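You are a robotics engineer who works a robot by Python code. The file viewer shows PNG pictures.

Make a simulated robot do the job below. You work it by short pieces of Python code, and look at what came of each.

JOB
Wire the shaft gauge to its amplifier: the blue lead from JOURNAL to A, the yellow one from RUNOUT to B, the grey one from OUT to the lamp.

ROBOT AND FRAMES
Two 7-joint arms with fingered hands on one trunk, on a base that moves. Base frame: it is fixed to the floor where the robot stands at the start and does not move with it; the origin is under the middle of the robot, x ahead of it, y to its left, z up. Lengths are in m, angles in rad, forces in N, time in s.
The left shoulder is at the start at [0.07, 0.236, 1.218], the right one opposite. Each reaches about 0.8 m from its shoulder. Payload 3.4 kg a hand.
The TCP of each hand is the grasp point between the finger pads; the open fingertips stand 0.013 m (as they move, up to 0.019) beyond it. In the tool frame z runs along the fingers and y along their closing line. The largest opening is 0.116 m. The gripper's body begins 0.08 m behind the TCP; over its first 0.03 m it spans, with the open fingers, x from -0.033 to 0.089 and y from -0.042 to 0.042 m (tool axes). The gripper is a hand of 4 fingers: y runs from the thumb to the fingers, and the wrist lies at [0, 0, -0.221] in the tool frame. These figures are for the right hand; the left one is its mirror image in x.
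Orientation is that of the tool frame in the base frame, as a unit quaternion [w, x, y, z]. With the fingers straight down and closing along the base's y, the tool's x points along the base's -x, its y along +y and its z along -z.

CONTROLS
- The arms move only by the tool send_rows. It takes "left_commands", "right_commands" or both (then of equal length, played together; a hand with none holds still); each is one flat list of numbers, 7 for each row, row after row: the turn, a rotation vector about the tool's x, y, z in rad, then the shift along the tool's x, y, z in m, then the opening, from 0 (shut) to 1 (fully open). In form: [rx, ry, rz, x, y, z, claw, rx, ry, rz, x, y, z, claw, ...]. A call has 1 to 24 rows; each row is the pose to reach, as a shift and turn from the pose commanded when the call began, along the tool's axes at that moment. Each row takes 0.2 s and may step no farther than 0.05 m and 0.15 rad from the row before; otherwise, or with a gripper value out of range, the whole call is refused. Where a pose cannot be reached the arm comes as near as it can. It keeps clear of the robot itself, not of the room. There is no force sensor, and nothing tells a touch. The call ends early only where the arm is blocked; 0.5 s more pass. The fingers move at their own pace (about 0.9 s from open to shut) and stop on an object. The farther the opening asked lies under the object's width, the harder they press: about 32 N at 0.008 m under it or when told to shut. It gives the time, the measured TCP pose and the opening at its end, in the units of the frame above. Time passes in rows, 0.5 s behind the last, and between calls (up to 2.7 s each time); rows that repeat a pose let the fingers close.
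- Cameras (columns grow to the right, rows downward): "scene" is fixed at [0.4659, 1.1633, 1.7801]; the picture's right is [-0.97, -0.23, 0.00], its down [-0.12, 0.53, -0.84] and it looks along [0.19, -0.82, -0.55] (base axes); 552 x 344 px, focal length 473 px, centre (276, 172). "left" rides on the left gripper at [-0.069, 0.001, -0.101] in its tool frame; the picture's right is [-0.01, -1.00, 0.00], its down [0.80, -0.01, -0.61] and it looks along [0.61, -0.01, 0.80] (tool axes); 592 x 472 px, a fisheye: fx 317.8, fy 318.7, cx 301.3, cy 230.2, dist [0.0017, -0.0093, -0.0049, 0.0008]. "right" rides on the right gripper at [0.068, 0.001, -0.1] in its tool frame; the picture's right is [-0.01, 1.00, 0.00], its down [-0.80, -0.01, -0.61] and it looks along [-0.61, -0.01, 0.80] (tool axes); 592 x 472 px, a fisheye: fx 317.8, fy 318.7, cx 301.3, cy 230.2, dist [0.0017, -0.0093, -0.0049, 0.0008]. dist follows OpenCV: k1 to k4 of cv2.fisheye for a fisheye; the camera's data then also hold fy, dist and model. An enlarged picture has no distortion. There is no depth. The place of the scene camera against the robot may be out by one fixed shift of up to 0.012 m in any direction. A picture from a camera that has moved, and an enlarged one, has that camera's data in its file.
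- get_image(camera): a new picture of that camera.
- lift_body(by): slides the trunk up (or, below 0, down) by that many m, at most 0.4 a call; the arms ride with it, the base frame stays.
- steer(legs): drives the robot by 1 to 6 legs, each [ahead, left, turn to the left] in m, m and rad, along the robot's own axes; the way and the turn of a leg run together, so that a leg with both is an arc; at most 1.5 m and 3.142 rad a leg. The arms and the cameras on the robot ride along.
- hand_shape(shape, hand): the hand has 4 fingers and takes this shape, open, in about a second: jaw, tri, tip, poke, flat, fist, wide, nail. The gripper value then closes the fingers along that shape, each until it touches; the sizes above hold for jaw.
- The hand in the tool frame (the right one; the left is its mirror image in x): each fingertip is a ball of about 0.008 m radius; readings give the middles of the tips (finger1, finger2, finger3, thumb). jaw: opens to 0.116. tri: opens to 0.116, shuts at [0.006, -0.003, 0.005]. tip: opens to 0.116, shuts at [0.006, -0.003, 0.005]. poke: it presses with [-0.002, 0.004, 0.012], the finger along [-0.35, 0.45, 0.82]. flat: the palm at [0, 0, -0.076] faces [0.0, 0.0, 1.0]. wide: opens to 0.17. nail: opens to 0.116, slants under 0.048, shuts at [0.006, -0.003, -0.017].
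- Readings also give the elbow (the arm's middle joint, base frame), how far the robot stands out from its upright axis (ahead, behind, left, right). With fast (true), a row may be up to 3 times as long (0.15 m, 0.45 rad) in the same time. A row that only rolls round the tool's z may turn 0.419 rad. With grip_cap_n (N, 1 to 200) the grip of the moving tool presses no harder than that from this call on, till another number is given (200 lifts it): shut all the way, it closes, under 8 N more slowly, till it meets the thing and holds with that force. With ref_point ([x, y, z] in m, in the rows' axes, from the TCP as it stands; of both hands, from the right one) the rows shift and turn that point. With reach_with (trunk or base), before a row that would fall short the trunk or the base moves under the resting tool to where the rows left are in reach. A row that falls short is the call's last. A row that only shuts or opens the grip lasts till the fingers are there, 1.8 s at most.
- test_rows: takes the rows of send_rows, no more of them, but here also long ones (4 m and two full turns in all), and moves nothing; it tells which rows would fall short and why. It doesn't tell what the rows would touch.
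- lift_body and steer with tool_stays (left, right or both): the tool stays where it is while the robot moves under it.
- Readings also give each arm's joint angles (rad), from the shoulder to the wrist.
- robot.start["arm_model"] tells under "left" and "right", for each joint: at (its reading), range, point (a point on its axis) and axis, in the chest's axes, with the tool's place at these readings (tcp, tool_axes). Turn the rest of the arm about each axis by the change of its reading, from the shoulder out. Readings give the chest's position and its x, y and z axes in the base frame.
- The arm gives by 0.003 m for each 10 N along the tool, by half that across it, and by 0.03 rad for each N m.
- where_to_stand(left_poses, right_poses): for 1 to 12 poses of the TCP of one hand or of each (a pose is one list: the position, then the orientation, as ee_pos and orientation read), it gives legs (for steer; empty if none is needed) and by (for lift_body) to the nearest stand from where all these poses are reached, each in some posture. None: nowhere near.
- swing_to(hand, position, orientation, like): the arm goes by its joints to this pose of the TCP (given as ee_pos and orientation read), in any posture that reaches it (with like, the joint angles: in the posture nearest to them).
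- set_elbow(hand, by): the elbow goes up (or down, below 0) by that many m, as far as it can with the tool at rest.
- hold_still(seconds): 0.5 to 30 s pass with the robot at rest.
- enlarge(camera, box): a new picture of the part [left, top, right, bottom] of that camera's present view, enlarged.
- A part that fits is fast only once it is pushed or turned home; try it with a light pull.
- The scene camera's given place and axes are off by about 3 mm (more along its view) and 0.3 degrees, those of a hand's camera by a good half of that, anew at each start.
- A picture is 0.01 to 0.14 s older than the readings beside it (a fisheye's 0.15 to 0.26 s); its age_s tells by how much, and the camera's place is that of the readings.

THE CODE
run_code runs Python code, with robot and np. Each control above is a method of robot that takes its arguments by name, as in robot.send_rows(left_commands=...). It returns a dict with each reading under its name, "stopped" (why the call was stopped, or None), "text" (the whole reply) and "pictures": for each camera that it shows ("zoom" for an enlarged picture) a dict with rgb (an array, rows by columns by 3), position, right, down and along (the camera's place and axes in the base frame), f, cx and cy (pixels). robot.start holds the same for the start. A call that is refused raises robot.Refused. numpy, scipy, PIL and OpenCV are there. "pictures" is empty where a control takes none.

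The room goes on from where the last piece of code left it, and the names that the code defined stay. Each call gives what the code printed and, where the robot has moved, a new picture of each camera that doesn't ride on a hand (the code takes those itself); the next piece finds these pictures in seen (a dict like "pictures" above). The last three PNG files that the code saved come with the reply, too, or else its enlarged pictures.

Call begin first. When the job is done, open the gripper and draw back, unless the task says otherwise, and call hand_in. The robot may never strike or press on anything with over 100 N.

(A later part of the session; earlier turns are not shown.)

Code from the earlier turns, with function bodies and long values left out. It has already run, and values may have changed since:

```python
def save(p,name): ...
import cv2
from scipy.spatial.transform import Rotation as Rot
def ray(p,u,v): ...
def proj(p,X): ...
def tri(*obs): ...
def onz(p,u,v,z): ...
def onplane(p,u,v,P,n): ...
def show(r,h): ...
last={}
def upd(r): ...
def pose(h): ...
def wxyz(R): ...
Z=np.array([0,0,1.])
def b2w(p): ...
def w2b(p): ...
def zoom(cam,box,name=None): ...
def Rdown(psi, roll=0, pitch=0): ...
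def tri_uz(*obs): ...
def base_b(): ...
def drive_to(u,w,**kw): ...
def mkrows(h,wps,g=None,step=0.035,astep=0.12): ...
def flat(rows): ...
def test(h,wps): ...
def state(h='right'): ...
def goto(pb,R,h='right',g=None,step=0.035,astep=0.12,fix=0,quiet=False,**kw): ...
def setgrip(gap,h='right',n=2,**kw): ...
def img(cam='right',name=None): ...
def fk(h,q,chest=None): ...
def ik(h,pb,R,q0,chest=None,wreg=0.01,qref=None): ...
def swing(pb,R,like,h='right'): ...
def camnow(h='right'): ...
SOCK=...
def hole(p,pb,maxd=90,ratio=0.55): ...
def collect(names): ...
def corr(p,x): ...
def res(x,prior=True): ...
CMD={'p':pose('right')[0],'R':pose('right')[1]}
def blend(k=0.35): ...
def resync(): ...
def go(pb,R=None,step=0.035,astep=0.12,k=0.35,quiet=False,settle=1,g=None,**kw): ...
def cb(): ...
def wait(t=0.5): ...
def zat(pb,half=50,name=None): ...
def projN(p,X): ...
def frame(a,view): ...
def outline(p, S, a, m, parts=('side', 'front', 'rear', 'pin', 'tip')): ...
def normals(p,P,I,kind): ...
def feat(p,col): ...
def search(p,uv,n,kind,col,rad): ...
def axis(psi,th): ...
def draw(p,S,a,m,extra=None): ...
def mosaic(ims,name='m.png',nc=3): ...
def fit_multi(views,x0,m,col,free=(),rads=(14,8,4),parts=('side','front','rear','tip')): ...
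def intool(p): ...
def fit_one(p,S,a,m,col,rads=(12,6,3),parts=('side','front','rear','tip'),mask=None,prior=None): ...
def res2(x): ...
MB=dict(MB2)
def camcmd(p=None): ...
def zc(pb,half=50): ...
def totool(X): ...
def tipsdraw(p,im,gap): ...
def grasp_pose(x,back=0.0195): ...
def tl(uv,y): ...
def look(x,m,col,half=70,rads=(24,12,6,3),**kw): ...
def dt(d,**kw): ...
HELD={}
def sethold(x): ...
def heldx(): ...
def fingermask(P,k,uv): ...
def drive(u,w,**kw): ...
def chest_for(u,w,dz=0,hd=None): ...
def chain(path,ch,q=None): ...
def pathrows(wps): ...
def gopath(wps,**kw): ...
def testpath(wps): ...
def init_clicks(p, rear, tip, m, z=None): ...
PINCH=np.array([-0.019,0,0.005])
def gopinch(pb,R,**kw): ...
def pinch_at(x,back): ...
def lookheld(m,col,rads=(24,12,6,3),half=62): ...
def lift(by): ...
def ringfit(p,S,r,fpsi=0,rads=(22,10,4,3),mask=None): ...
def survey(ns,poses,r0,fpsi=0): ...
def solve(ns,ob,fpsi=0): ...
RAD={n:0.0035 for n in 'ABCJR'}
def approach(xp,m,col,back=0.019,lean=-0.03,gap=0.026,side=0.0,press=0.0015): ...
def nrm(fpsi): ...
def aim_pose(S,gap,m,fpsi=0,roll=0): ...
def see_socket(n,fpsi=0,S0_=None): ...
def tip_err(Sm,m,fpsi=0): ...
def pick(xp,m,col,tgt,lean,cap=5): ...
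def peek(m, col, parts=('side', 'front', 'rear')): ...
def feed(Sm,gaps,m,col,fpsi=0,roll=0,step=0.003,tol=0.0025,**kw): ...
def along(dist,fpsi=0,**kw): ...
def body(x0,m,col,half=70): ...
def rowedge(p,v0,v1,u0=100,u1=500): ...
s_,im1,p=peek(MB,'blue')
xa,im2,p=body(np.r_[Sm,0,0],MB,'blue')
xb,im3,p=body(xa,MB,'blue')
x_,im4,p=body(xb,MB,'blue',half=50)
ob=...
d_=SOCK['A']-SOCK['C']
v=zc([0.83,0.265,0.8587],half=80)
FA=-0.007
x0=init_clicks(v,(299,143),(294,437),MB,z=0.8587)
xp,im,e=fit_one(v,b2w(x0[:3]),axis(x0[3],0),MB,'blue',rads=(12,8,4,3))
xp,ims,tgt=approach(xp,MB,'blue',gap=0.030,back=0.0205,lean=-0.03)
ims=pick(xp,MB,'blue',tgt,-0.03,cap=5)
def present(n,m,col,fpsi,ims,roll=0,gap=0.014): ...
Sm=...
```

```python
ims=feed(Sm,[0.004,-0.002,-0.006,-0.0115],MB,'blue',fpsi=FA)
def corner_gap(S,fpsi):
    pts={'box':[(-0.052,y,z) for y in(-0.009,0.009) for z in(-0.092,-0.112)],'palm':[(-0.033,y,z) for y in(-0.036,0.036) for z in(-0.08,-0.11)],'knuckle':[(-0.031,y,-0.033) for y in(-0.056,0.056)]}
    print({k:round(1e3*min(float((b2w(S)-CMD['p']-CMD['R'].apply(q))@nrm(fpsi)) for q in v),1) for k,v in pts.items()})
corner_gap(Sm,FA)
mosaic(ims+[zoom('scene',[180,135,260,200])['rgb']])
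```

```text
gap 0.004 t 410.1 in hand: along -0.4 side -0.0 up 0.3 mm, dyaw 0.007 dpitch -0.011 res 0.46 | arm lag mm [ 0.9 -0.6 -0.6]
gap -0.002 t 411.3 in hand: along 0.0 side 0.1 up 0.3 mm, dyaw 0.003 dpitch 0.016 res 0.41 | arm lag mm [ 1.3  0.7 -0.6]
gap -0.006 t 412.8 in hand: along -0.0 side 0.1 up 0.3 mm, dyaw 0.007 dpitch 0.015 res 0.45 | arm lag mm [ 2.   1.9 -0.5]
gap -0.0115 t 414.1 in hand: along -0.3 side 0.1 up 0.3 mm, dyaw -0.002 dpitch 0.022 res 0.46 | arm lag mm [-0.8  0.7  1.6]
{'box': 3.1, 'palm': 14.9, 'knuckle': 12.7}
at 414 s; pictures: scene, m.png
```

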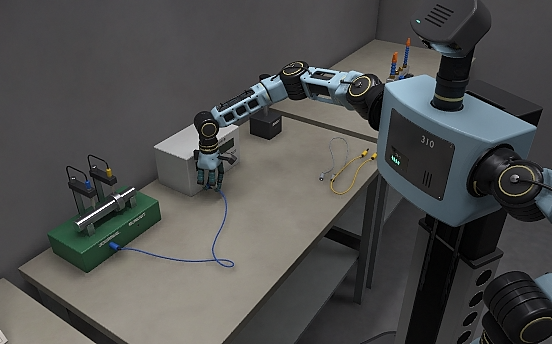

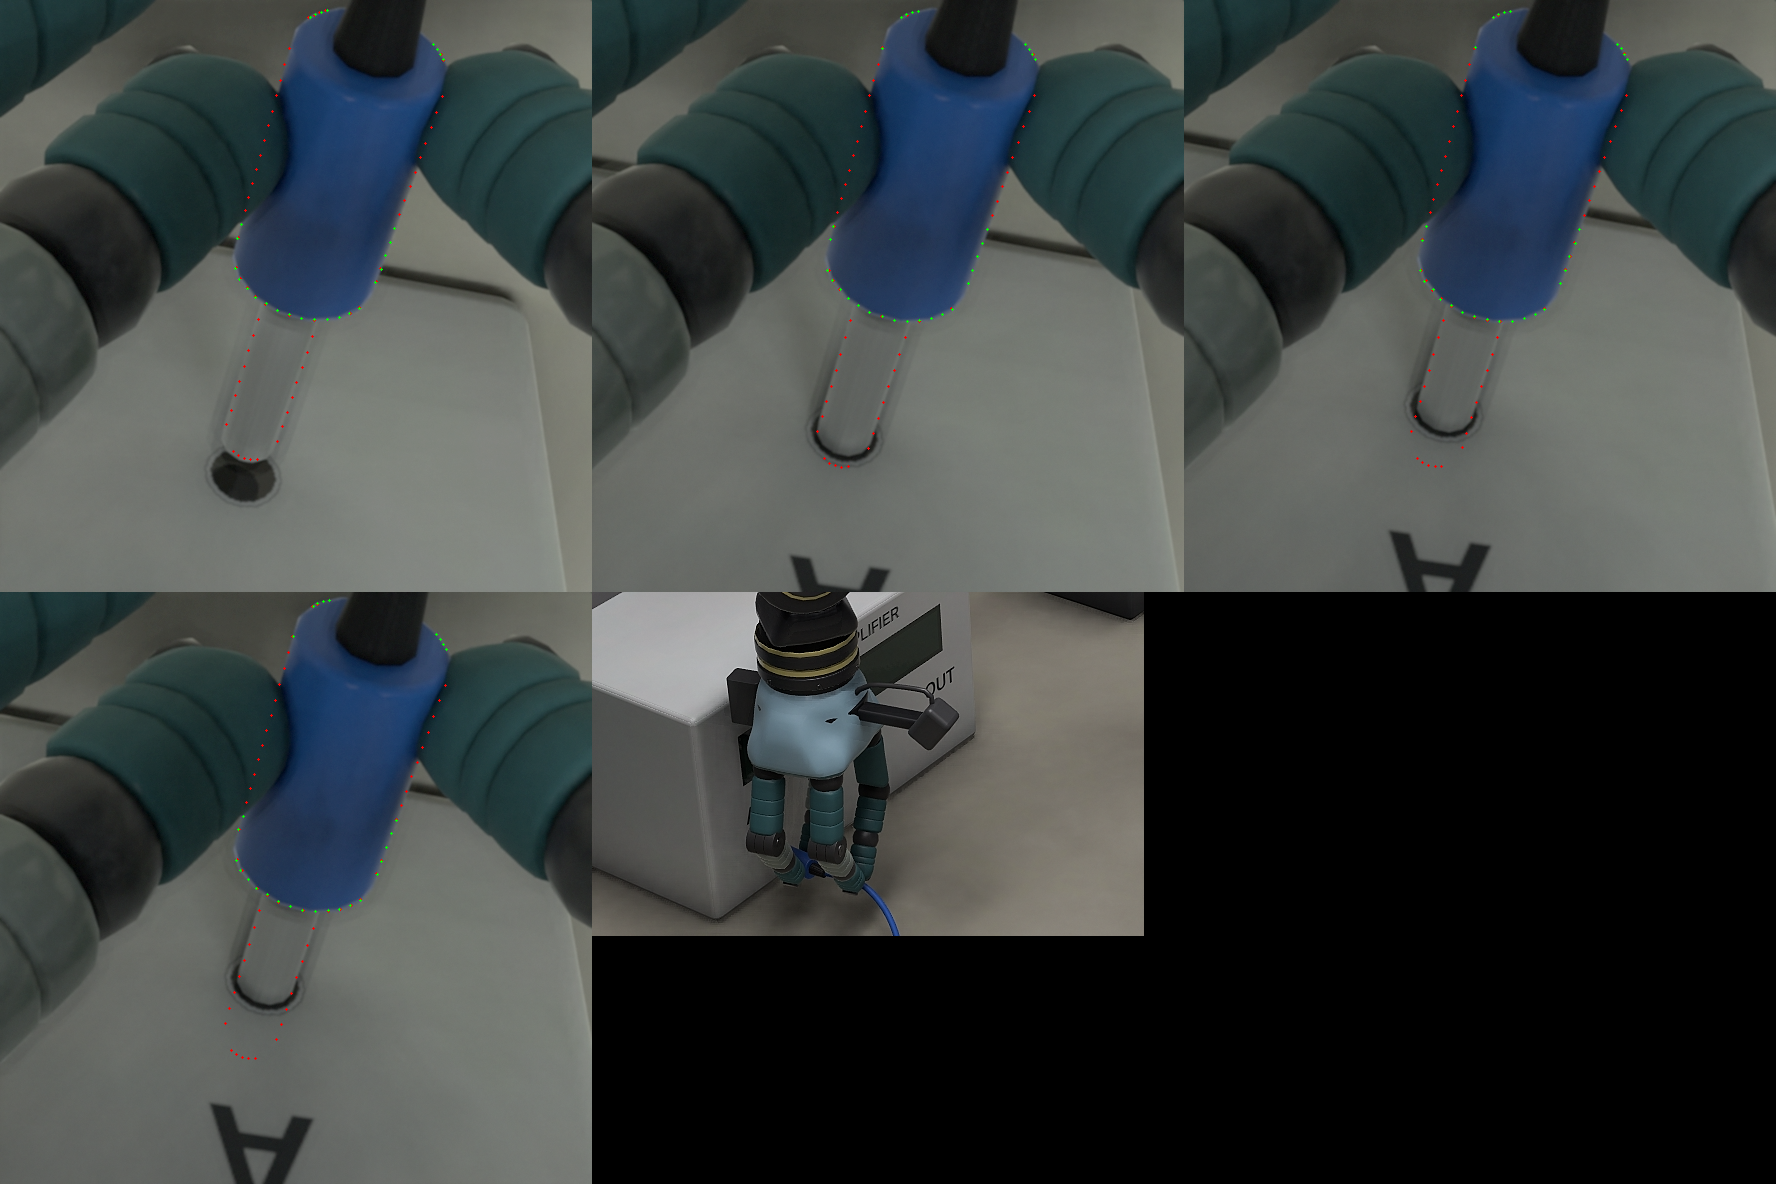

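```python
def pinch_now(): return w2b(CMD['p']+CMD['R'].apply(HELD['P']))
def rot_about(Pb,Rnew,Pt,shift=np.zeros(3),n=4,**kw):
    R0_=CMD['R']; rv=(Rnew*R0_.inv()).as_rotvec(); wps=[]
    for i in range(1,n+1):
        R=Rot.from_rotvec(rv*i/n)*R0_; wps.append((Pb+np.array(shift)*i/n-w2b(R.apply(Pt)),R,1))
    wps.append((wps[-1][0],wps[-1][1],1))
    r=upd(robot.send_rows(right_commands=flat(pathrows(wps)),**kw)); CMD['p']=b2w(wps[-1][0]); CMD['R']=wps[-1][1]; return r
a_=w2b(nrm(FA)); l_=np.cross(Z,nrm(FA))
Pb=pinch_now(); rot_about(Pb,Rot.from_rotvec(-l_*0.10)*CMD['R'],HELD['P'],n=5)
along(0.0055,FA,step=0.002,k=0,quiet=True); wait(); corner_gap(Sm,FA)
xa,im1,p=body(np.r_[Sm-a_*0.0125,FA,0],MB,'blue')
setgrip(0.020,n=2,grip_cap_n=5); wait()
xa,im2,p=body(xa,MB,'blue')
Pb=w2b(CMD['p']+CMD['R'].apply(PINCH)); Pn=xa[:3]-w2b(axis(xa[3],0))*0.022; Pn[2]=Sm[2]
rot_about(Pb,Rdown(FA,0,0.25),PINCH,shift=Pn-Pb,n=6); wait(); blend(0.3)
xa,im3,p=body(xa,MB,'blue'); corner_gap(Sm,FA)
mosaic([im1,im2,im3,img()['rgb'],zoom('scene',[180,135,260,200])['rgb']])
```

```text
{'box': 7.8, 'palm': 18.4, 'knuckle': 11.2}
t 416.9 plug [0.9464 0.316  0.8915 0.0024 0.0021] res 0.39 tool mm [-37.5  -4.4   6.3] arm lag [-2.  -0.4 -0.5]
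open 0.0205 [[0.0195, 0.0178, 0.0034], [-0.0196, 0.0183, 0.0048], [-0.0182, -0.0175, 0.0056], [0.0194, -0.0186, 0.0049]]
t 418.5 plug [ 0.9444  0.3161  0.892  -0.0013  0.0043] res 0.41 tool mm [-35.7  -3.8   5.7] arm lag [ 1.3 -0.2  0.1]
t 420.8 plug [ 0.9443  0.3165  0.8908 -0.0111  0.0133] res 0.37 tool mm [-40.2   0.5  10. ] arm lag [0.2 0.1 0. ]
{'box': 30.0, 'palm': 45.5, 'knuckle': 35.8}
at 421 s; pictures: scene, m.png
```

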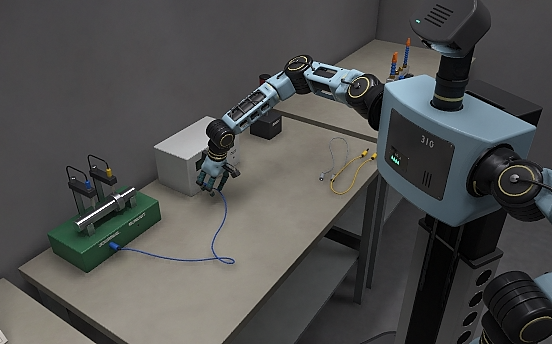

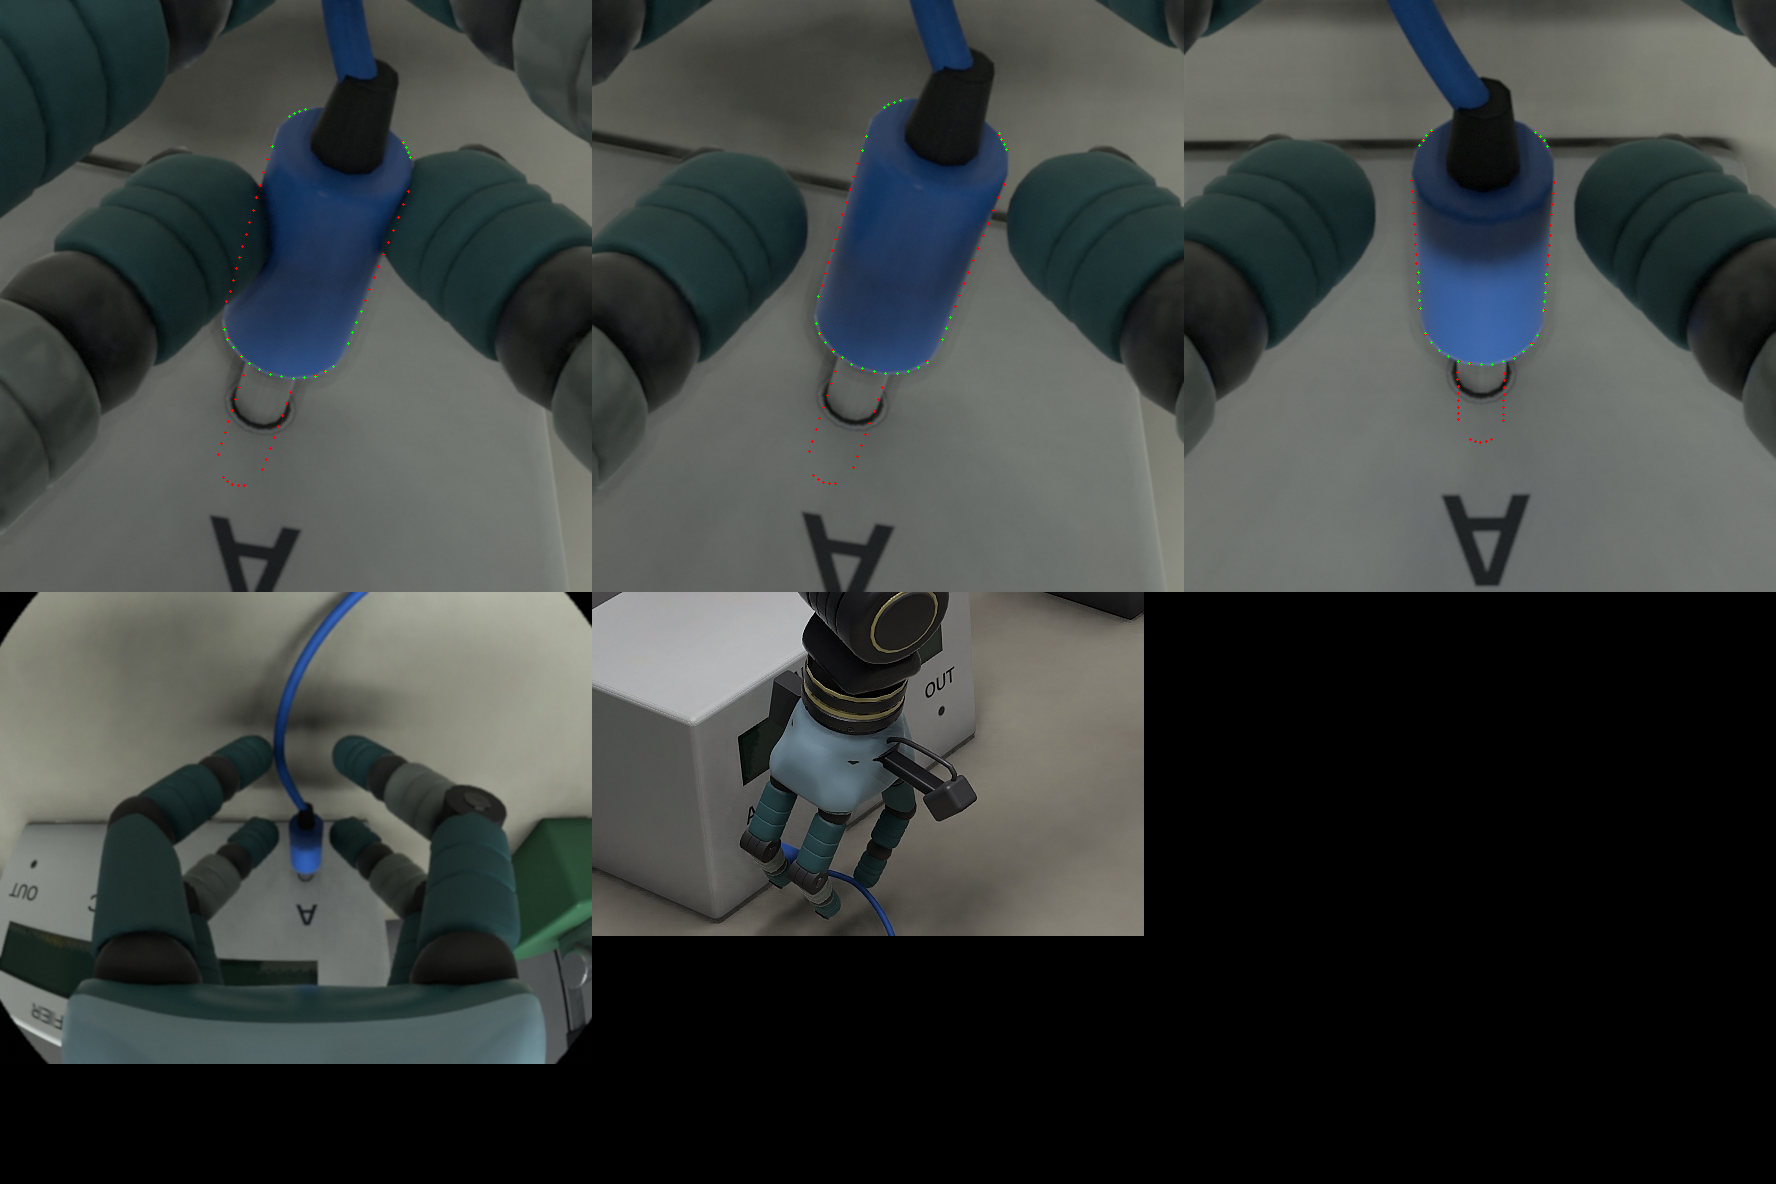

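```python
def shift(p0,p1,v0=340,v1=590):
    a=p0['rgb'].astype(np.float32).mean(2); b=p1['rgb'].astype(np.float32).mean(2)
    hp=lambda g: g-cv2.GaussianBlur(g,(0,0),12)
    a,b=hp(a),hp(b); T=b[v0:v1-45,120:470]; r=cv2.matchTemplate(a[v0-10:v1,105:485],T,cv2.TM_CCOEFF_NORMED); _,mx,_,loc=cv2.minMaxLoc(r)
    return loc[1]-10,loc[0]-15,round(mx,2)
def push_home(m,col,fpsi,steps,maxlag=0.0065,v0=340):
    s_,im,pp=peek(m,col); ims=[im]
    for d in steps:
        r=along(d,fpsi,step=0.0015,k=0,quiet=True); wait()
        s_,im,p=peek(m,col); sh=shift(pp,p,v0); pp=p; ims.append(im); lag=(CMD['p']-pose('right')[0])@nrm(fpsi)
        x=heldx(); print('   step %.1f face moved px'%(d*1e3),sh,'shoulder u %.4f'%(x[0]+s_-lag))
        if r['stopped'] or s_<-0.004 or lag>maxlag: print('stop'); break
    return ims
setgrip(0.006,n=2,grip_cap_n=25); wait()
xa,im2,p=body(xa,MB,'blue'); sethold(np.r_[xa[:3],FA,0])
ims=push_home(MB,'blue',FA,[0.003,0.003,0.003,0.003,0.003,0.002,0.002,0.002]); corner_gap(Sm,FA)
mosaic([cv2.resize(i,(420,420)) for i in ims],nc=4)
```

```text
open 0.01 [[0.0198, 0.0076, 0.0018], [-0.0192, 0.0142, 0.0035], [-0.0189, -0.0104, 0.0036], [0.0191, -0.0079, 0.0026]]
t 423.2 plug [ 0.9452  0.3167  0.8913 -0.0304  0.0136] res 0.29 tool mm [-41.2   0.7   9.8] arm lag [-0.1  0.2  0.1]
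t 423.2 in hand: along -0.3 side -0.0 up 0.2 mm, dyaw -0.023 dpitch 0.009 res 0.36 | arm lag mm [-0.1  0.2  0.1]
t 424.7 in hand: along -0.4 side -0.0 up 0.1 mm, dyaw -0.023 dpitch 0.013 res 0.33 | arm lag mm [-1.4  1.1  0.4]
   step 3.0 face moved px (5, 0, 0.98) shoulder u 0.9464
t 426.0 in hand: along -0.8 side -0.1 up 0.1 mm, dyaw -0.021 dpitch 0.012 res 0.42 | arm lag mm [-3.9 -0.2  0.7]
   step 3.0 face moved px (7, 1, 0.98) shoulder u 0.9466
t 427.2 in hand: along -1.0 side -0.1 up -0.0 mm, dyaw -0.020 dpitch 0.006 res 0.30 | arm lag mm [-3.8  0.2  0.7]
   step 3.0 face moved px (6, 0, 0.99) shoulder u 0.9493
t 428.6 in hand: along -1.2 side 0.0 up 0.1 mm, dyaw -0.018 dpitch 0.005 res 0.34 | arm lag mm [-4.8 -0.4  1.5]
   step 3.0 face moved px (14, -3, 0.98) shoulder u 0.9512
t 429.9 in hand: along -1.5 side -0.0 up 0.2 mm, dyaw -0.018 dpitch 0.001 res 0.34 | arm lag mm [-4.7  0.   0.1]
   step 3.0 face moved px (9, 0, 0.98) shoulder u 0.9541
t 431.1 in hand: along -1.6 side 0.0 up 0.2 mm, dyaw -0.016 dpitch -0.006 res 0.36 | arm lag mm [-3.7  0.6  1.9]
   step 2.0 face moved px (14, -1, 0.98) shoulder u 0.9569
t 432.2 in hand: along -1.5 side 0.1 up 0.3 mm, dyaw -0.014 dpitch 0.003 res 0.36 | arm lag mm [-4.6 -0.1  0.2]
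   step 2.0 face moved px (-1, -2, 0.98) shoulder u 0.9581
t 433.4 in hand: along -1.7 side -0.0 up 0.1 mm, dyaw -0.017 dpitch -0.005 res 0.32 | arm lag mm [-5.6 -0.   0.9]
   step 2.0 face moved px (12, 2, 0.99) shoulder u 0.9589
{'box': 9.0, 'palm': 24.5, 'knuckle': 14.8}
at 433 s; pictures: scene, m.png
```

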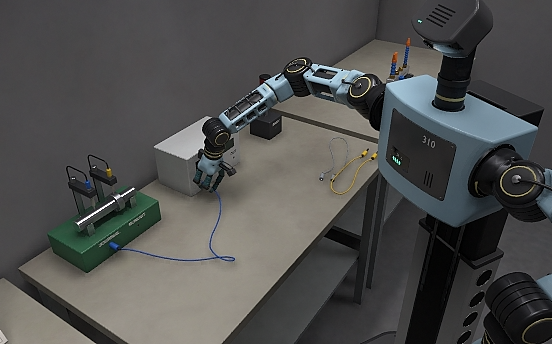

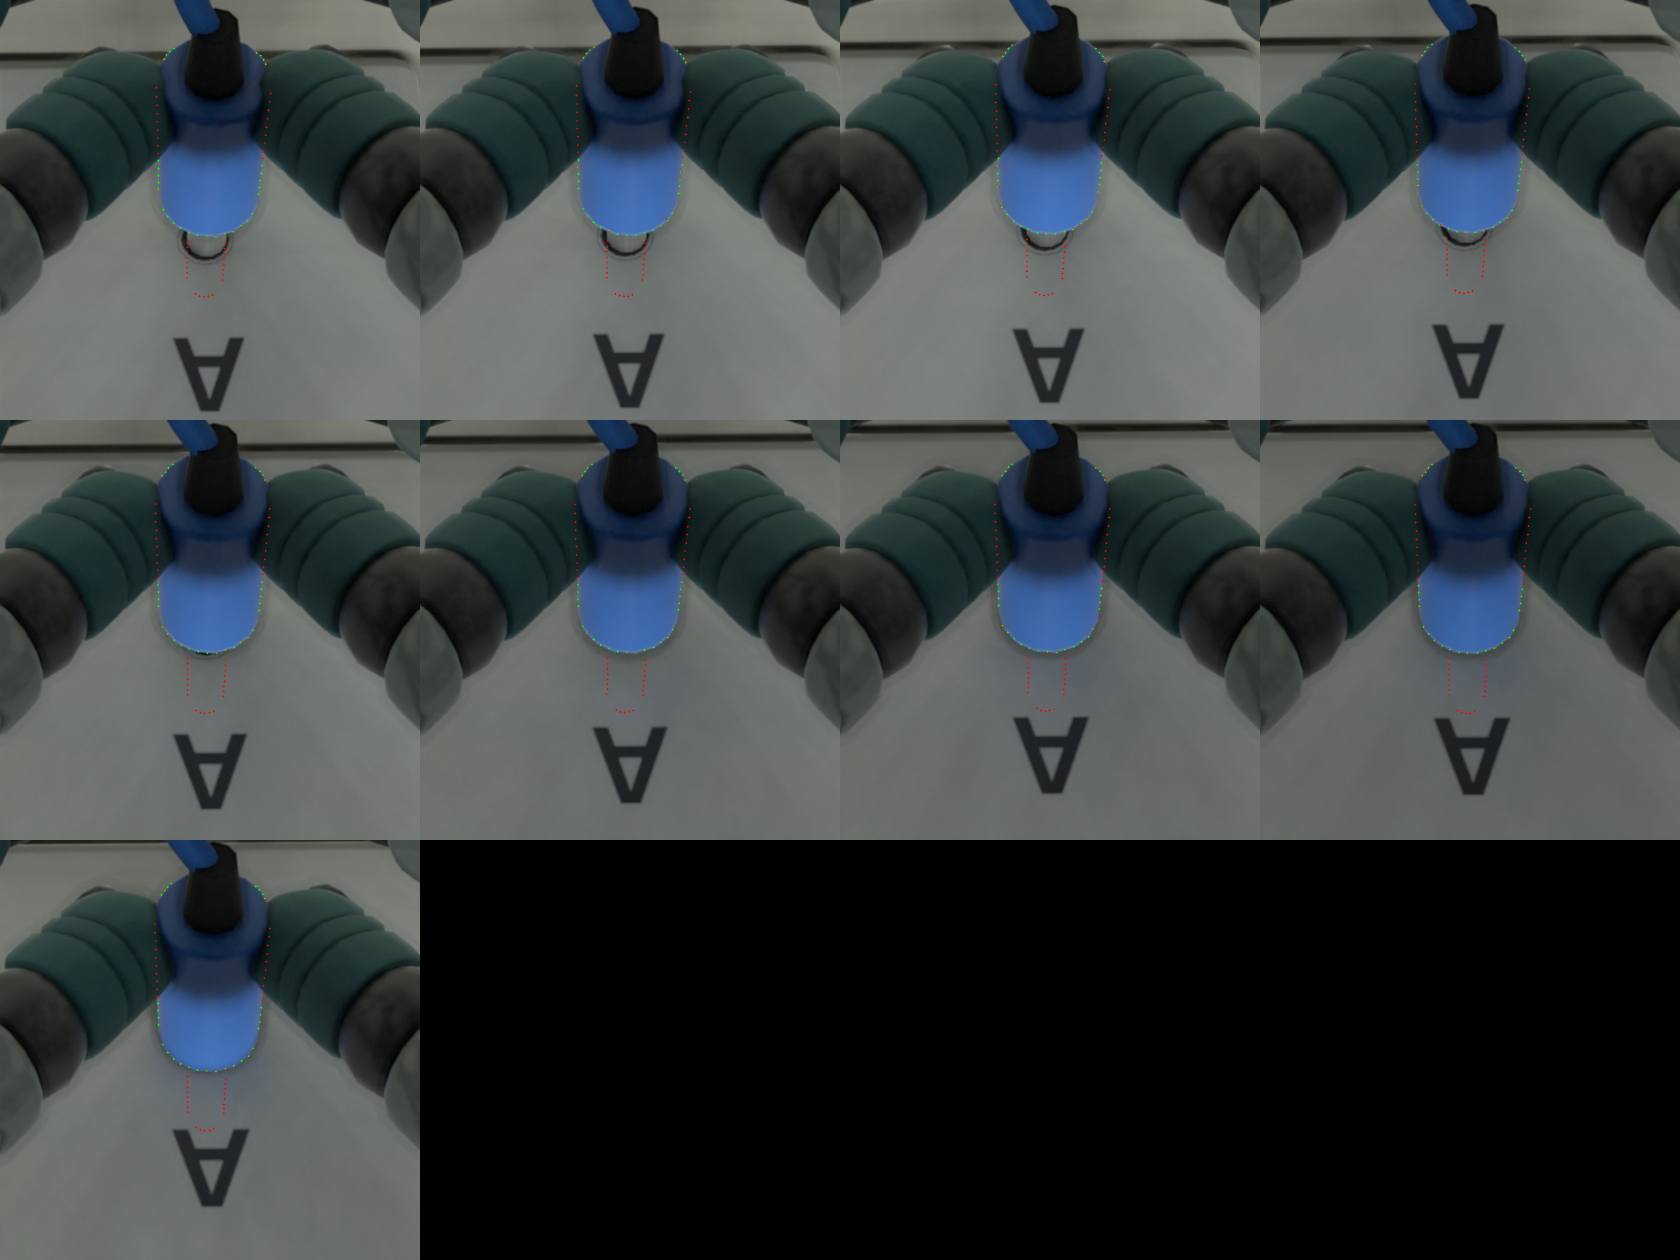

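```python
ims=push_home(MB,'blue',FA,[0.0015,0.0015,0.0015,0.0015],maxlag=0.0075); corner_gap(Sm,FA)
mosaic([cv2.resize(i,(420,420)) for i in ims],nc=4)
```

```text
t 433.4 in hand: along -1.8 side -0.0 up 0.1 mm, dyaw -0.016 dpitch -0.005 res 0.35 | arm lag mm [-5.6 -0.   0.9]
t 434.5 in hand: along -1.9 side -0.1 up 0.2 mm, dyaw -0.018 dpitch -0.004 res 0.36 | arm lag mm [-6.8  0.   0.8]
   step 1.5 face moved px (0, 1, 0.99) shoulder u 0.9590
t 435.4 in hand: along -2.4 side -0.2 up 0.3 mm, dyaw -0.019 dpitch -0.006 res 0.33 | arm lag mm [-8.4 -1.   1.2]
   step 1.5 face moved px (1, 1, 0.99) shoulder u 0.9585
stop
{'box': 6.0, 'palm': 21.5, 'knuckle': 11.8}
at 435 s; pictures: scene, m.png
```

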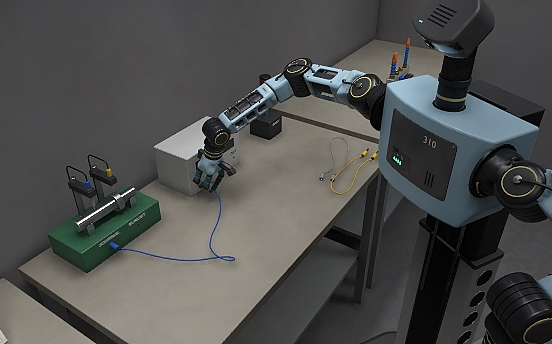

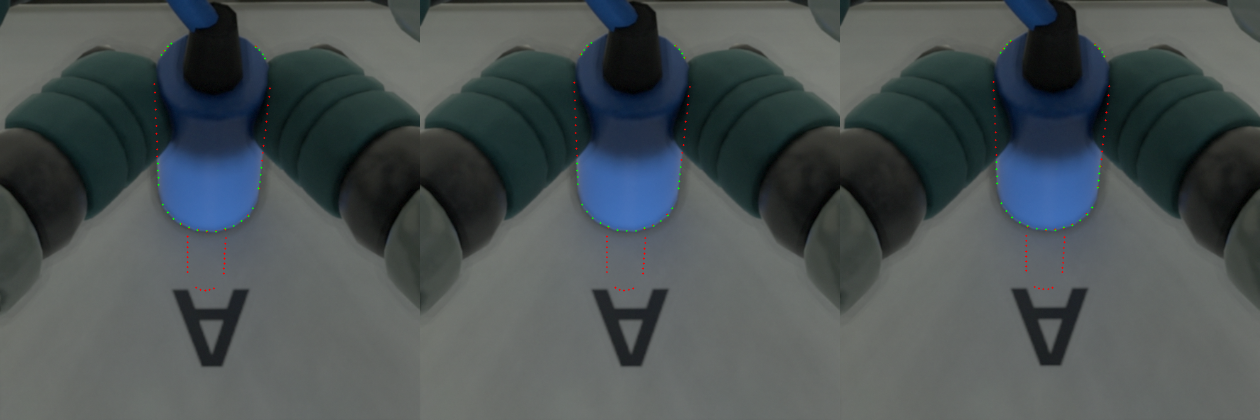

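```python
def unload_release(fpsi,gap=0.022):
    lag=(CMD['p']-pose('right')[0])@nrm(fpsi); along(-lag,fpsi,step=0.002,k=0,quiet=True); wait()
    setgrip(gap,n=2,grip_cap_n=5)
def edge_view(n,z=1.04,psi=-np.pi/2,du=-0.004,half=30):
    S=SOCK[n]; w=S[1]-np.sin(psi)*0.035
    go([S[0]+du,w,z],Rdown(psi),quiet=True); wait()
    return zc(S-[0.012,0,0],half=50)
unload_release(FA)
go(cb()+[-0.004,0,0.03],step=0.008); go(cb()+[-0.03,0,0.04],step=0.02); wait()
x_,im4,p=body(np.r_[Sm,FA,0],MB,'blue',half=50)
go([0.86,0.33,1.05],Rdown(-0.5),g=0.5); go([0.90,0.35,1.05],Rdown(-1.57)); state()
ev=edge_view('A'); state()
mosaic([im4,255*(ev['rgb']/255.)**0.7,zoom('scene',[190,170,220,195])['rgb']])
```

```text
open 0.0222 [[0.0187, 0.0189, 0.0053], [-0.0187, 0.0199, 0.0042], [-0.0185, -0.0199, 0.0042], [0.0191, -0.0189, 0.0044]]
at [0.9135 0.3161 0.9213] err mm [-0.9 -0.1  0.7] rot [0.001 0.001 0.002] open 0.0232
at [0.885  0.3148 0.9599] err mm [ 0.9 -1.4 -0.9] rot [ 0.001  0.001 -0.001] open 0.0233
t 441.4 plug [ 0.9594  0.3164  0.893  -0.0168  0.0008] res 0.23 tool mm [-56.    1.1  83.9] arm lag [ 0.7 -1.  -0.6]
at [0.8601 0.3297 1.0508] err mm [ 0.1 -0.3  0.8] rot [-0.004 -0.002 -0.001] open 0.0577
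at [0.9005 0.3522 1.0497] err mm [ 0.5  2.2 -0.3] rot [0.    0.    0.002] open 0.0577
right b [0.9005 0.3522 1.0497] open 0.0577 q [1.025, 1.412, -0.935, 1.405, 1.475, -1.646, 1.018] elb [0.7175 0.1076 1.2512]
right b [0.9574 0.3513 1.0413] open 0.0577 q [1.124, 1.227, -0.925, 1.023, 1.33, -1.679, 0.789] elb [0.723  0.1529 1.2376]
at 447 s; pictures: scene, m.png
```

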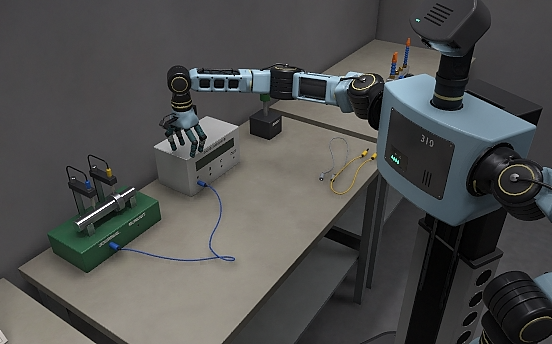

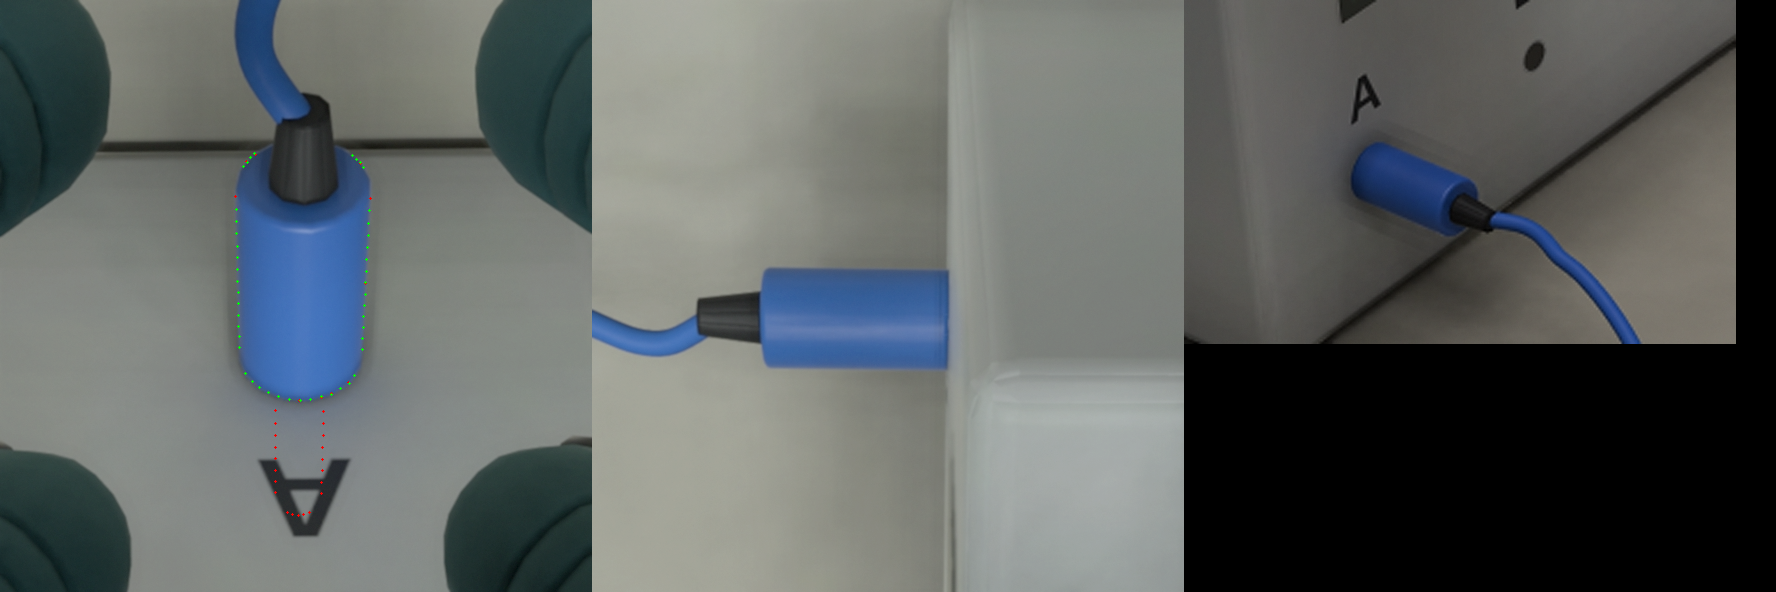

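```python
go([0.78,0.25,1.10],Rdown(-1.4),g=1.0,grip_cap_n=200)
drive(0.15,0.03); lift(0.05); state()
ch=(np.array(last['chest position']),np.array(last['chest axes']).T)
chain([([0.62,-0.08,1.08],Rdown(-1.57)),([0.55,-0.17,0.95],Rdown(-1.57)),([0.55,-0.17,0.865],Rdown(-1.57)),([0.60,-0.12,1.0],Rdown(-1.2)),([0.68,0.0,1.10],Rdown(-0.4)),([0.76,0.15,1.0],Rdown(0.5)),([0.79,0.22,0.865],Rdown(0.9))],ch)
print(testpath([([0.62,-0.08,1.08],Rdown(-1.57),3),([0.55,-0.17,0.95],Rdown(-1.57),2),([0.55,-0.17,0.865],Rdown(-1.57),2),([0.60,-0.12,1.0],Rdown(-1.2),2),([0.68,0.0,1.10],Rdown(-0.4),3),([0.76,0.15,1.0],Rdown(0.5),3),([0.79,0.22,0.865],Rdown(0.9),2)]))
pf=camcmd(img()); zy=camcmd(zoom('right',[170,100,440,370])); mosaic([pf['rgb'],zy['rgb']])
```

```text
at [0.7806 0.2488 1.1006] err mm [ 0.6 -1.2  0.6] rot [-0.007 -0.    -0.002] open 0.1158
base [0.1518 0.0294 1.061 ] cmd-meas mm [ 0.8976 -4.4351  1.71  ]
right b [0.7166 0.0457 1.1495] open 0.1158 q [1.075, 2.051, -1.047, 2.098, 1.799, -1.525, 0.993] elb [ 0.5684 -0.2196  1.3764]
[0.62, -0.08, 1.08] [ 1.37  2.57 -1.57  2.46  1.6  -1.42  0.95] 0.125 elbow [ 0.44 -0.29  1.36]
[0.55, -0.17, 0.95] [ 0.86  2.57 -2.16  2.41  1.2  -0.48  0.93] 0.0 elbow [ 0.45 -0.26  1.44]
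[0.55, -0.17, 0.865] [ 1.25  2.42 -2.49  2.19  0.9  -0.55  1.09] 0.0 elbow [ 0.46 -0.29  1.35]
[0.6, -0.12, 1.0] [ 0.79  2.57 -1.79  2.45  1.52 -0.66  0.52] 0.0 elbow [ 0.46 -0.25  1.46]
[0.68, 0.0, 1.1] [ 0.91  2.3  -1.18  2.29  1.82 -1.2  -0.09] 0.0 elbow [ 0.52 -0.24  1.42]
[0.76, 0.15, 1.0] [ 0.94  1.51 -1.2   1.71  1.49 -1.32 -0.8 ] 0.0 elbow [ 0.65 -0.12  1.3 ]
[0.79, 0.22, 0.865] [ 0.89  1.02 -1.29  1.09  1.4  -1.14 -1.35] 0.0 elbow [ 0.64 -0.01  1.22]
right hand would fall short: row 3, 4, 5, 6, 7, 8, 9, 10 (row 3: joint 2 at its end (1 is at the shoulder); short by 0.027 m and 0.017 rad; another posture of the arm reaches the last pose; with reach_with the robot looks for a place from which the rows are in reach)
right fingertips at the last pose, as now bent (base frame): [[0.766, -0.02, 0.86], [0.798, 0.0, 0.86], [0.867, -0.113, 0.86], [0.835, -0.133, 0.86]]
at 453 s; pictures: scene, m.png
```

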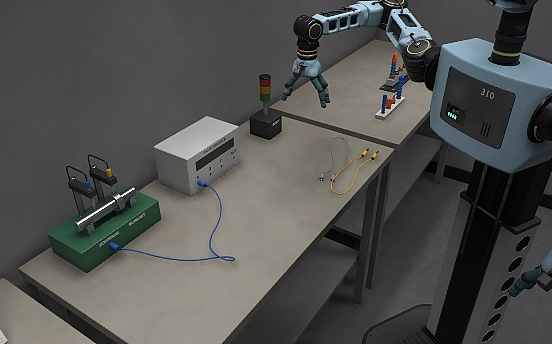

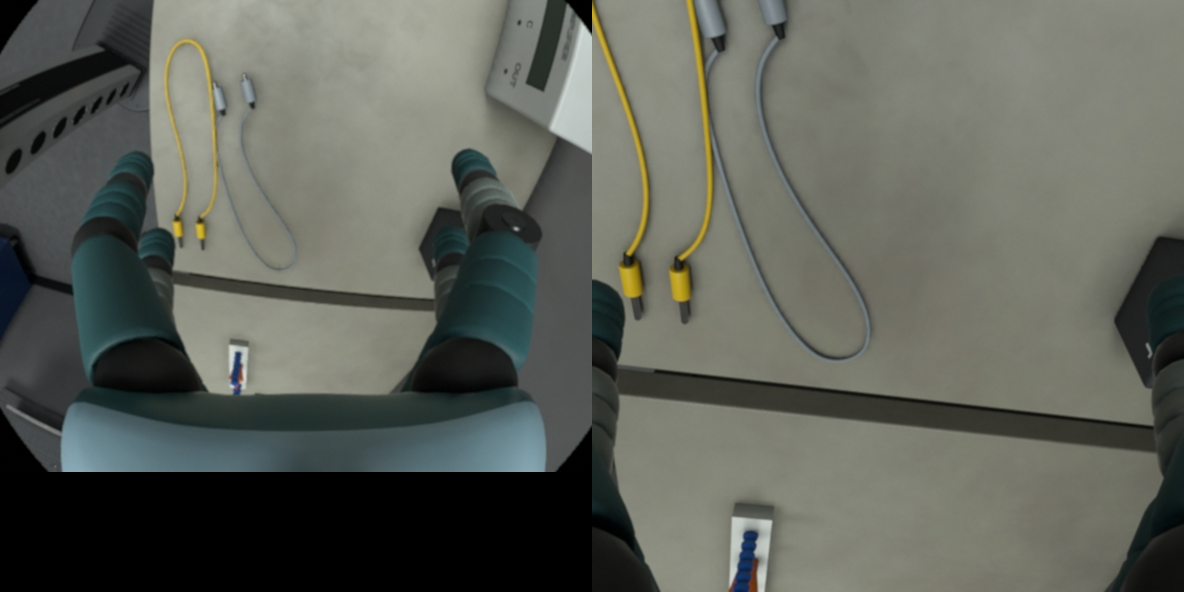

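```python
for n,uv in dict(Yo=(180,236),Yi=(202,238),apex=(188,40),Go=(218,88),Gi=(246,82),gloop=(282,269),corner=(172,272)).items(): print(n,w2b(onz(pf,*uv,0.858)))
def turn(dh,**kw):
    r=upd(robot.steer(legs=[[0,0,float(dh)]],tool_stays='right')); print('base',np.array(base_b())); blend(0.7); return r
turn(0.35-base_b()[2]); drive(0.185,0.09,tool_stays='right'); state()
t=testpath([([0.62,-0.08,1.05],Rdown(-1.57),3),([0.55,-0.17,0.95],Rdown(-1.57),2),([0.55,-0.17,0.865],Rdown(-1.57),2),([0.58,-0.12,1.0],Rdown(-1.2),2),([0.65,0.0,1.10],Rdown(-0.4),3),([0.73,0.12,1.0],Rdown(0.5),3),([0.77,0.17,0.865],Rdown(0.9),2)]); print(t)
if t.startswith('every'):
    go([0.62,-0.08,1.05],Rdown(-1.57)); go([0.565,-0.17,0.94],Rdown(-1.57)); wait(); state()
    v=zc([0.565,-0.215,0.8587],half=80); mosaic([v['rgb'],img()['rgb']])
```

```text
Yo [ 0.5561 -0.2262  0.858 ]
Yi [ 0.5945 -0.2241  0.858 ]
apex [0.5724 0.0785 0.858 ]
Go [0.6154 0.0186 0.858 ]
Gi [0.6499 0.0295 0.858 ]
gloop [ 0.7321 -0.2706  0.858 ]
corner [ 0.5316 -0.3157  0.858 ]
base [0.1475 0.0271 0.353 ]
base [0.1902 0.0909 0.345 ] cmd-meas mm [ 0.5632  1.4834 -0.6238]
right b [0.716  0.046  1.1498] open 0.1158 q [1.222, 0.81, -0.951, 1.761, 1.388, -1.96, 1.021] elb [ 0.5826 -0.2102  1.2616]
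every row is in reach
right fingertips at the last pose, as now bent (base frame): [[0.73, -0.061, 0.859], [0.763, -0.041, 0.859], [0.831, -0.154, 0.86], [0.799, -0.173, 0.86]]
at [ 0.62   -0.0799  1.0476] err mm [ 0.   0.1 -2.4] rot [ 0.001 -0.006  0.001] open 0.1158
at [ 0.5651 -0.1687  0.9384] err mm [ 0.1  1.3 -1.6] rot [ 0.001 -0.006  0.001] open 0.1158
right b [ 0.5652 -0.1689  0.9381] open 0.1158 q [0.696, 1.78, -1.381, 2.321, 1.19, -0.974, 1.025] elb [ 0.4129 -0.3648  1.3403]
at 465 s; pictures: scene, m.png
```

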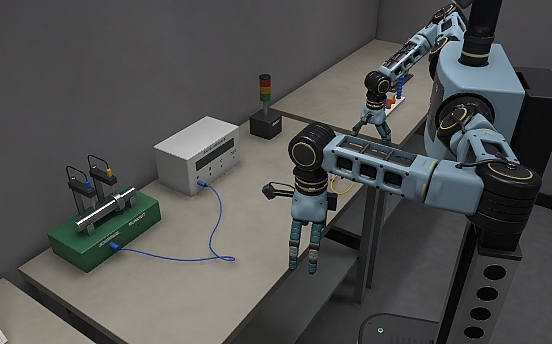

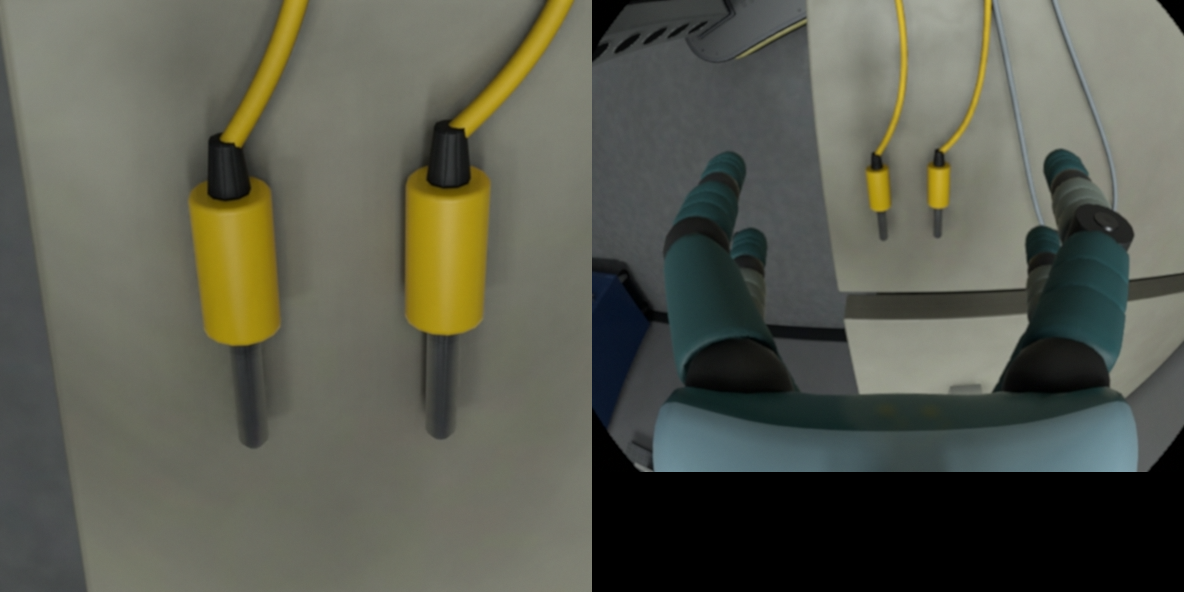

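```python
x0=init_clicks(v,(225,138),(253,433),MB,z=0.8587); xp,im,e=fit_one(v,b2w(x0[:3]),axis(x0[3],0),MB,'yellow',rads=(12,8,4,3)); print(xp,e)
x0=init_clicks(v,(450,124),(440,425),MB,z=0.8587); xYi,im_,e=fit_one(v,b2w(x0[:3]),axis(x0[3],0),MB,'yellow',rads=(12,8,4,3)); print(xYi,e)
xp,ims,tgt=approach(xp,MB,'yellow',gap=0.021,back=0.018,lean=-0.16)
ims=pick(xp,MB,'yellow',tgt,-0.16,cap=5)
mosaic([im]+ims+[img()['rgb']])
```

```text
[ 0.555  -0.2188  0.8598 -1.5213 -0.0003] 0.1279576712290592
[ 0.5935 -0.2169  0.8599 -1.5206 -0.001 ] 0.14261607700118217
open 0.0198 [[0.0193, 0.0177, 0.0055], [-0.019, 0.0183, 0.0046], [-0.0195, -0.0176, 0.0048], [0.0193, -0.018, 0.005]]
plug [ 0.556  -0.2184  0.8584 -1.5181 -0.0015] res 0.2 | tool mm [-38.9   0.8  24. ] axis [-0.988  0.004 -0.157]
plug [ 0.5556 -0.2194  0.8588 -1.5213 -0.0059] res 0.26 | tool mm [-39.2  -0.3   8.6] axis [-0.988 -0.005 -0.152]
plug [ 0.5557 -0.2186  0.8571 -1.5181 -0.0094] res 0.31 | tool mm [-36.1   0.1   2.7] axis [-0.989  0.003 -0.15 ]
open 0.0 [[0.019, 0.0063, 0.0061], [-0.0191, 0.0127, 0.004], [-0.0189, -0.0126, 0.0032], [0.019, -0.0045, 0.0048]]
plug [ 0.5567 -0.2189  0.8571 -1.4216 -0.003 ] res 0.35 | tool mm [-36.4   1.1   2.6] axis [-0.983  0.1   -0.156]
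t 475.6 plug [ 0.5562 -0.2194  0.8733 -1.435   0.0229] res 0.39 | back 17.8 y -0.7 z 5.7 mm, yaw 0.087 pitch 0.182
at 476 s; pictures: scene, m.png
```

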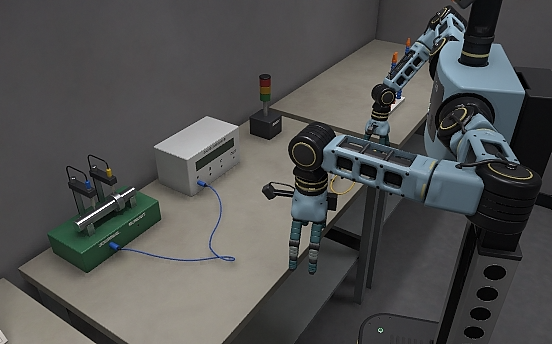

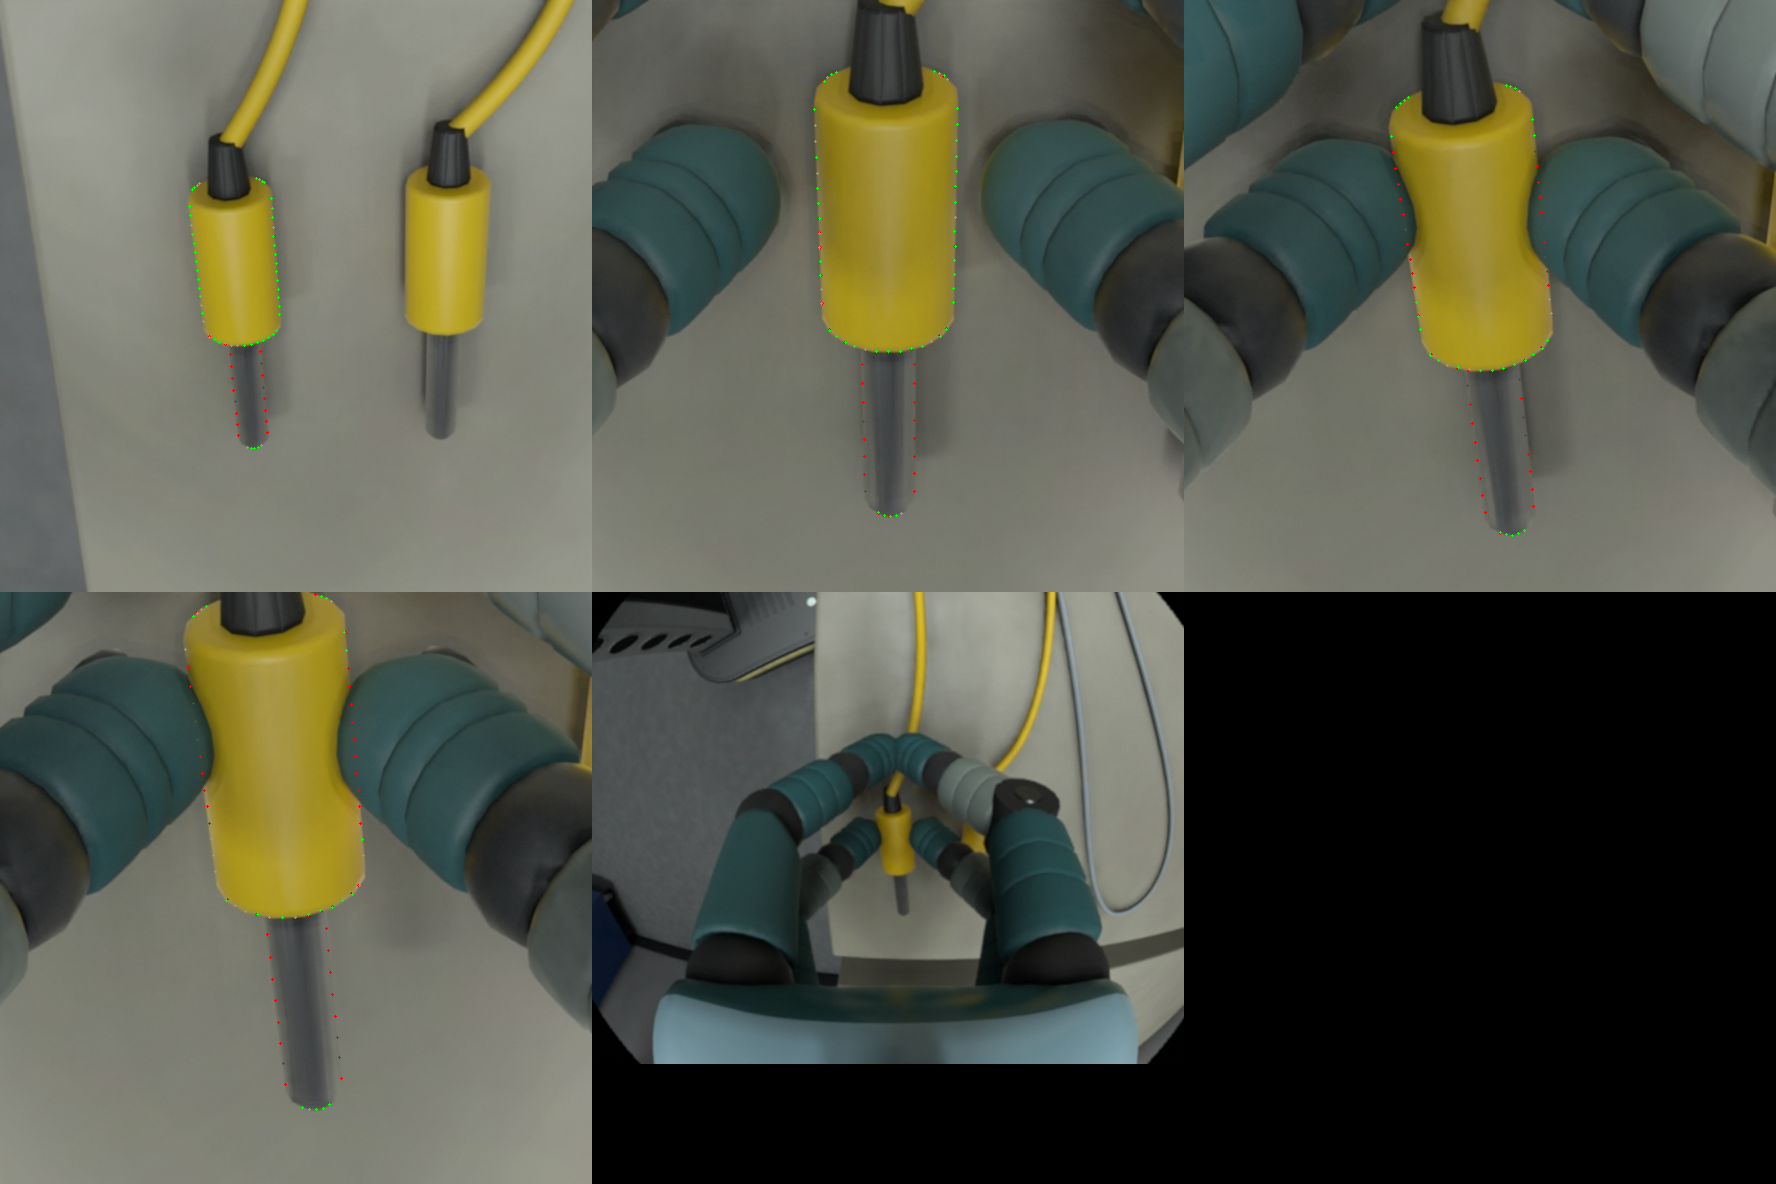

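```python
gopath([([0.565,-0.17,0.93],Rdown(-1.5,0,-0.16),4),([0.595,-0.10,1.02],Rdown(-1.3,0,-0.16),7),([0.645,0.02,1.07],Rdown(-0.9,0,-0.16),8)])
x,im,p=lookheld(MB,'yellow'); mosaic([im,img()['rgb'],zoom('scene',[300,110,400,210])['rgb']])
```

```text
right b [0.6431 0.0189 1.071 ] open 0.0 q [1.018, 1.119, -1.035, 2.063, 1.518, -1.623, 0.557] elb [ 0.5317 -0.2793  1.2529]
t 480.0 plug [ 0.667  -0.0086  1.0619 -0.8447  0.1116] res 0.27 | back 18.9 y -0.5 z 7.7 mm, yaw 0.054 pitch 0.269
at 480 s; pictures: scene, m.png
```

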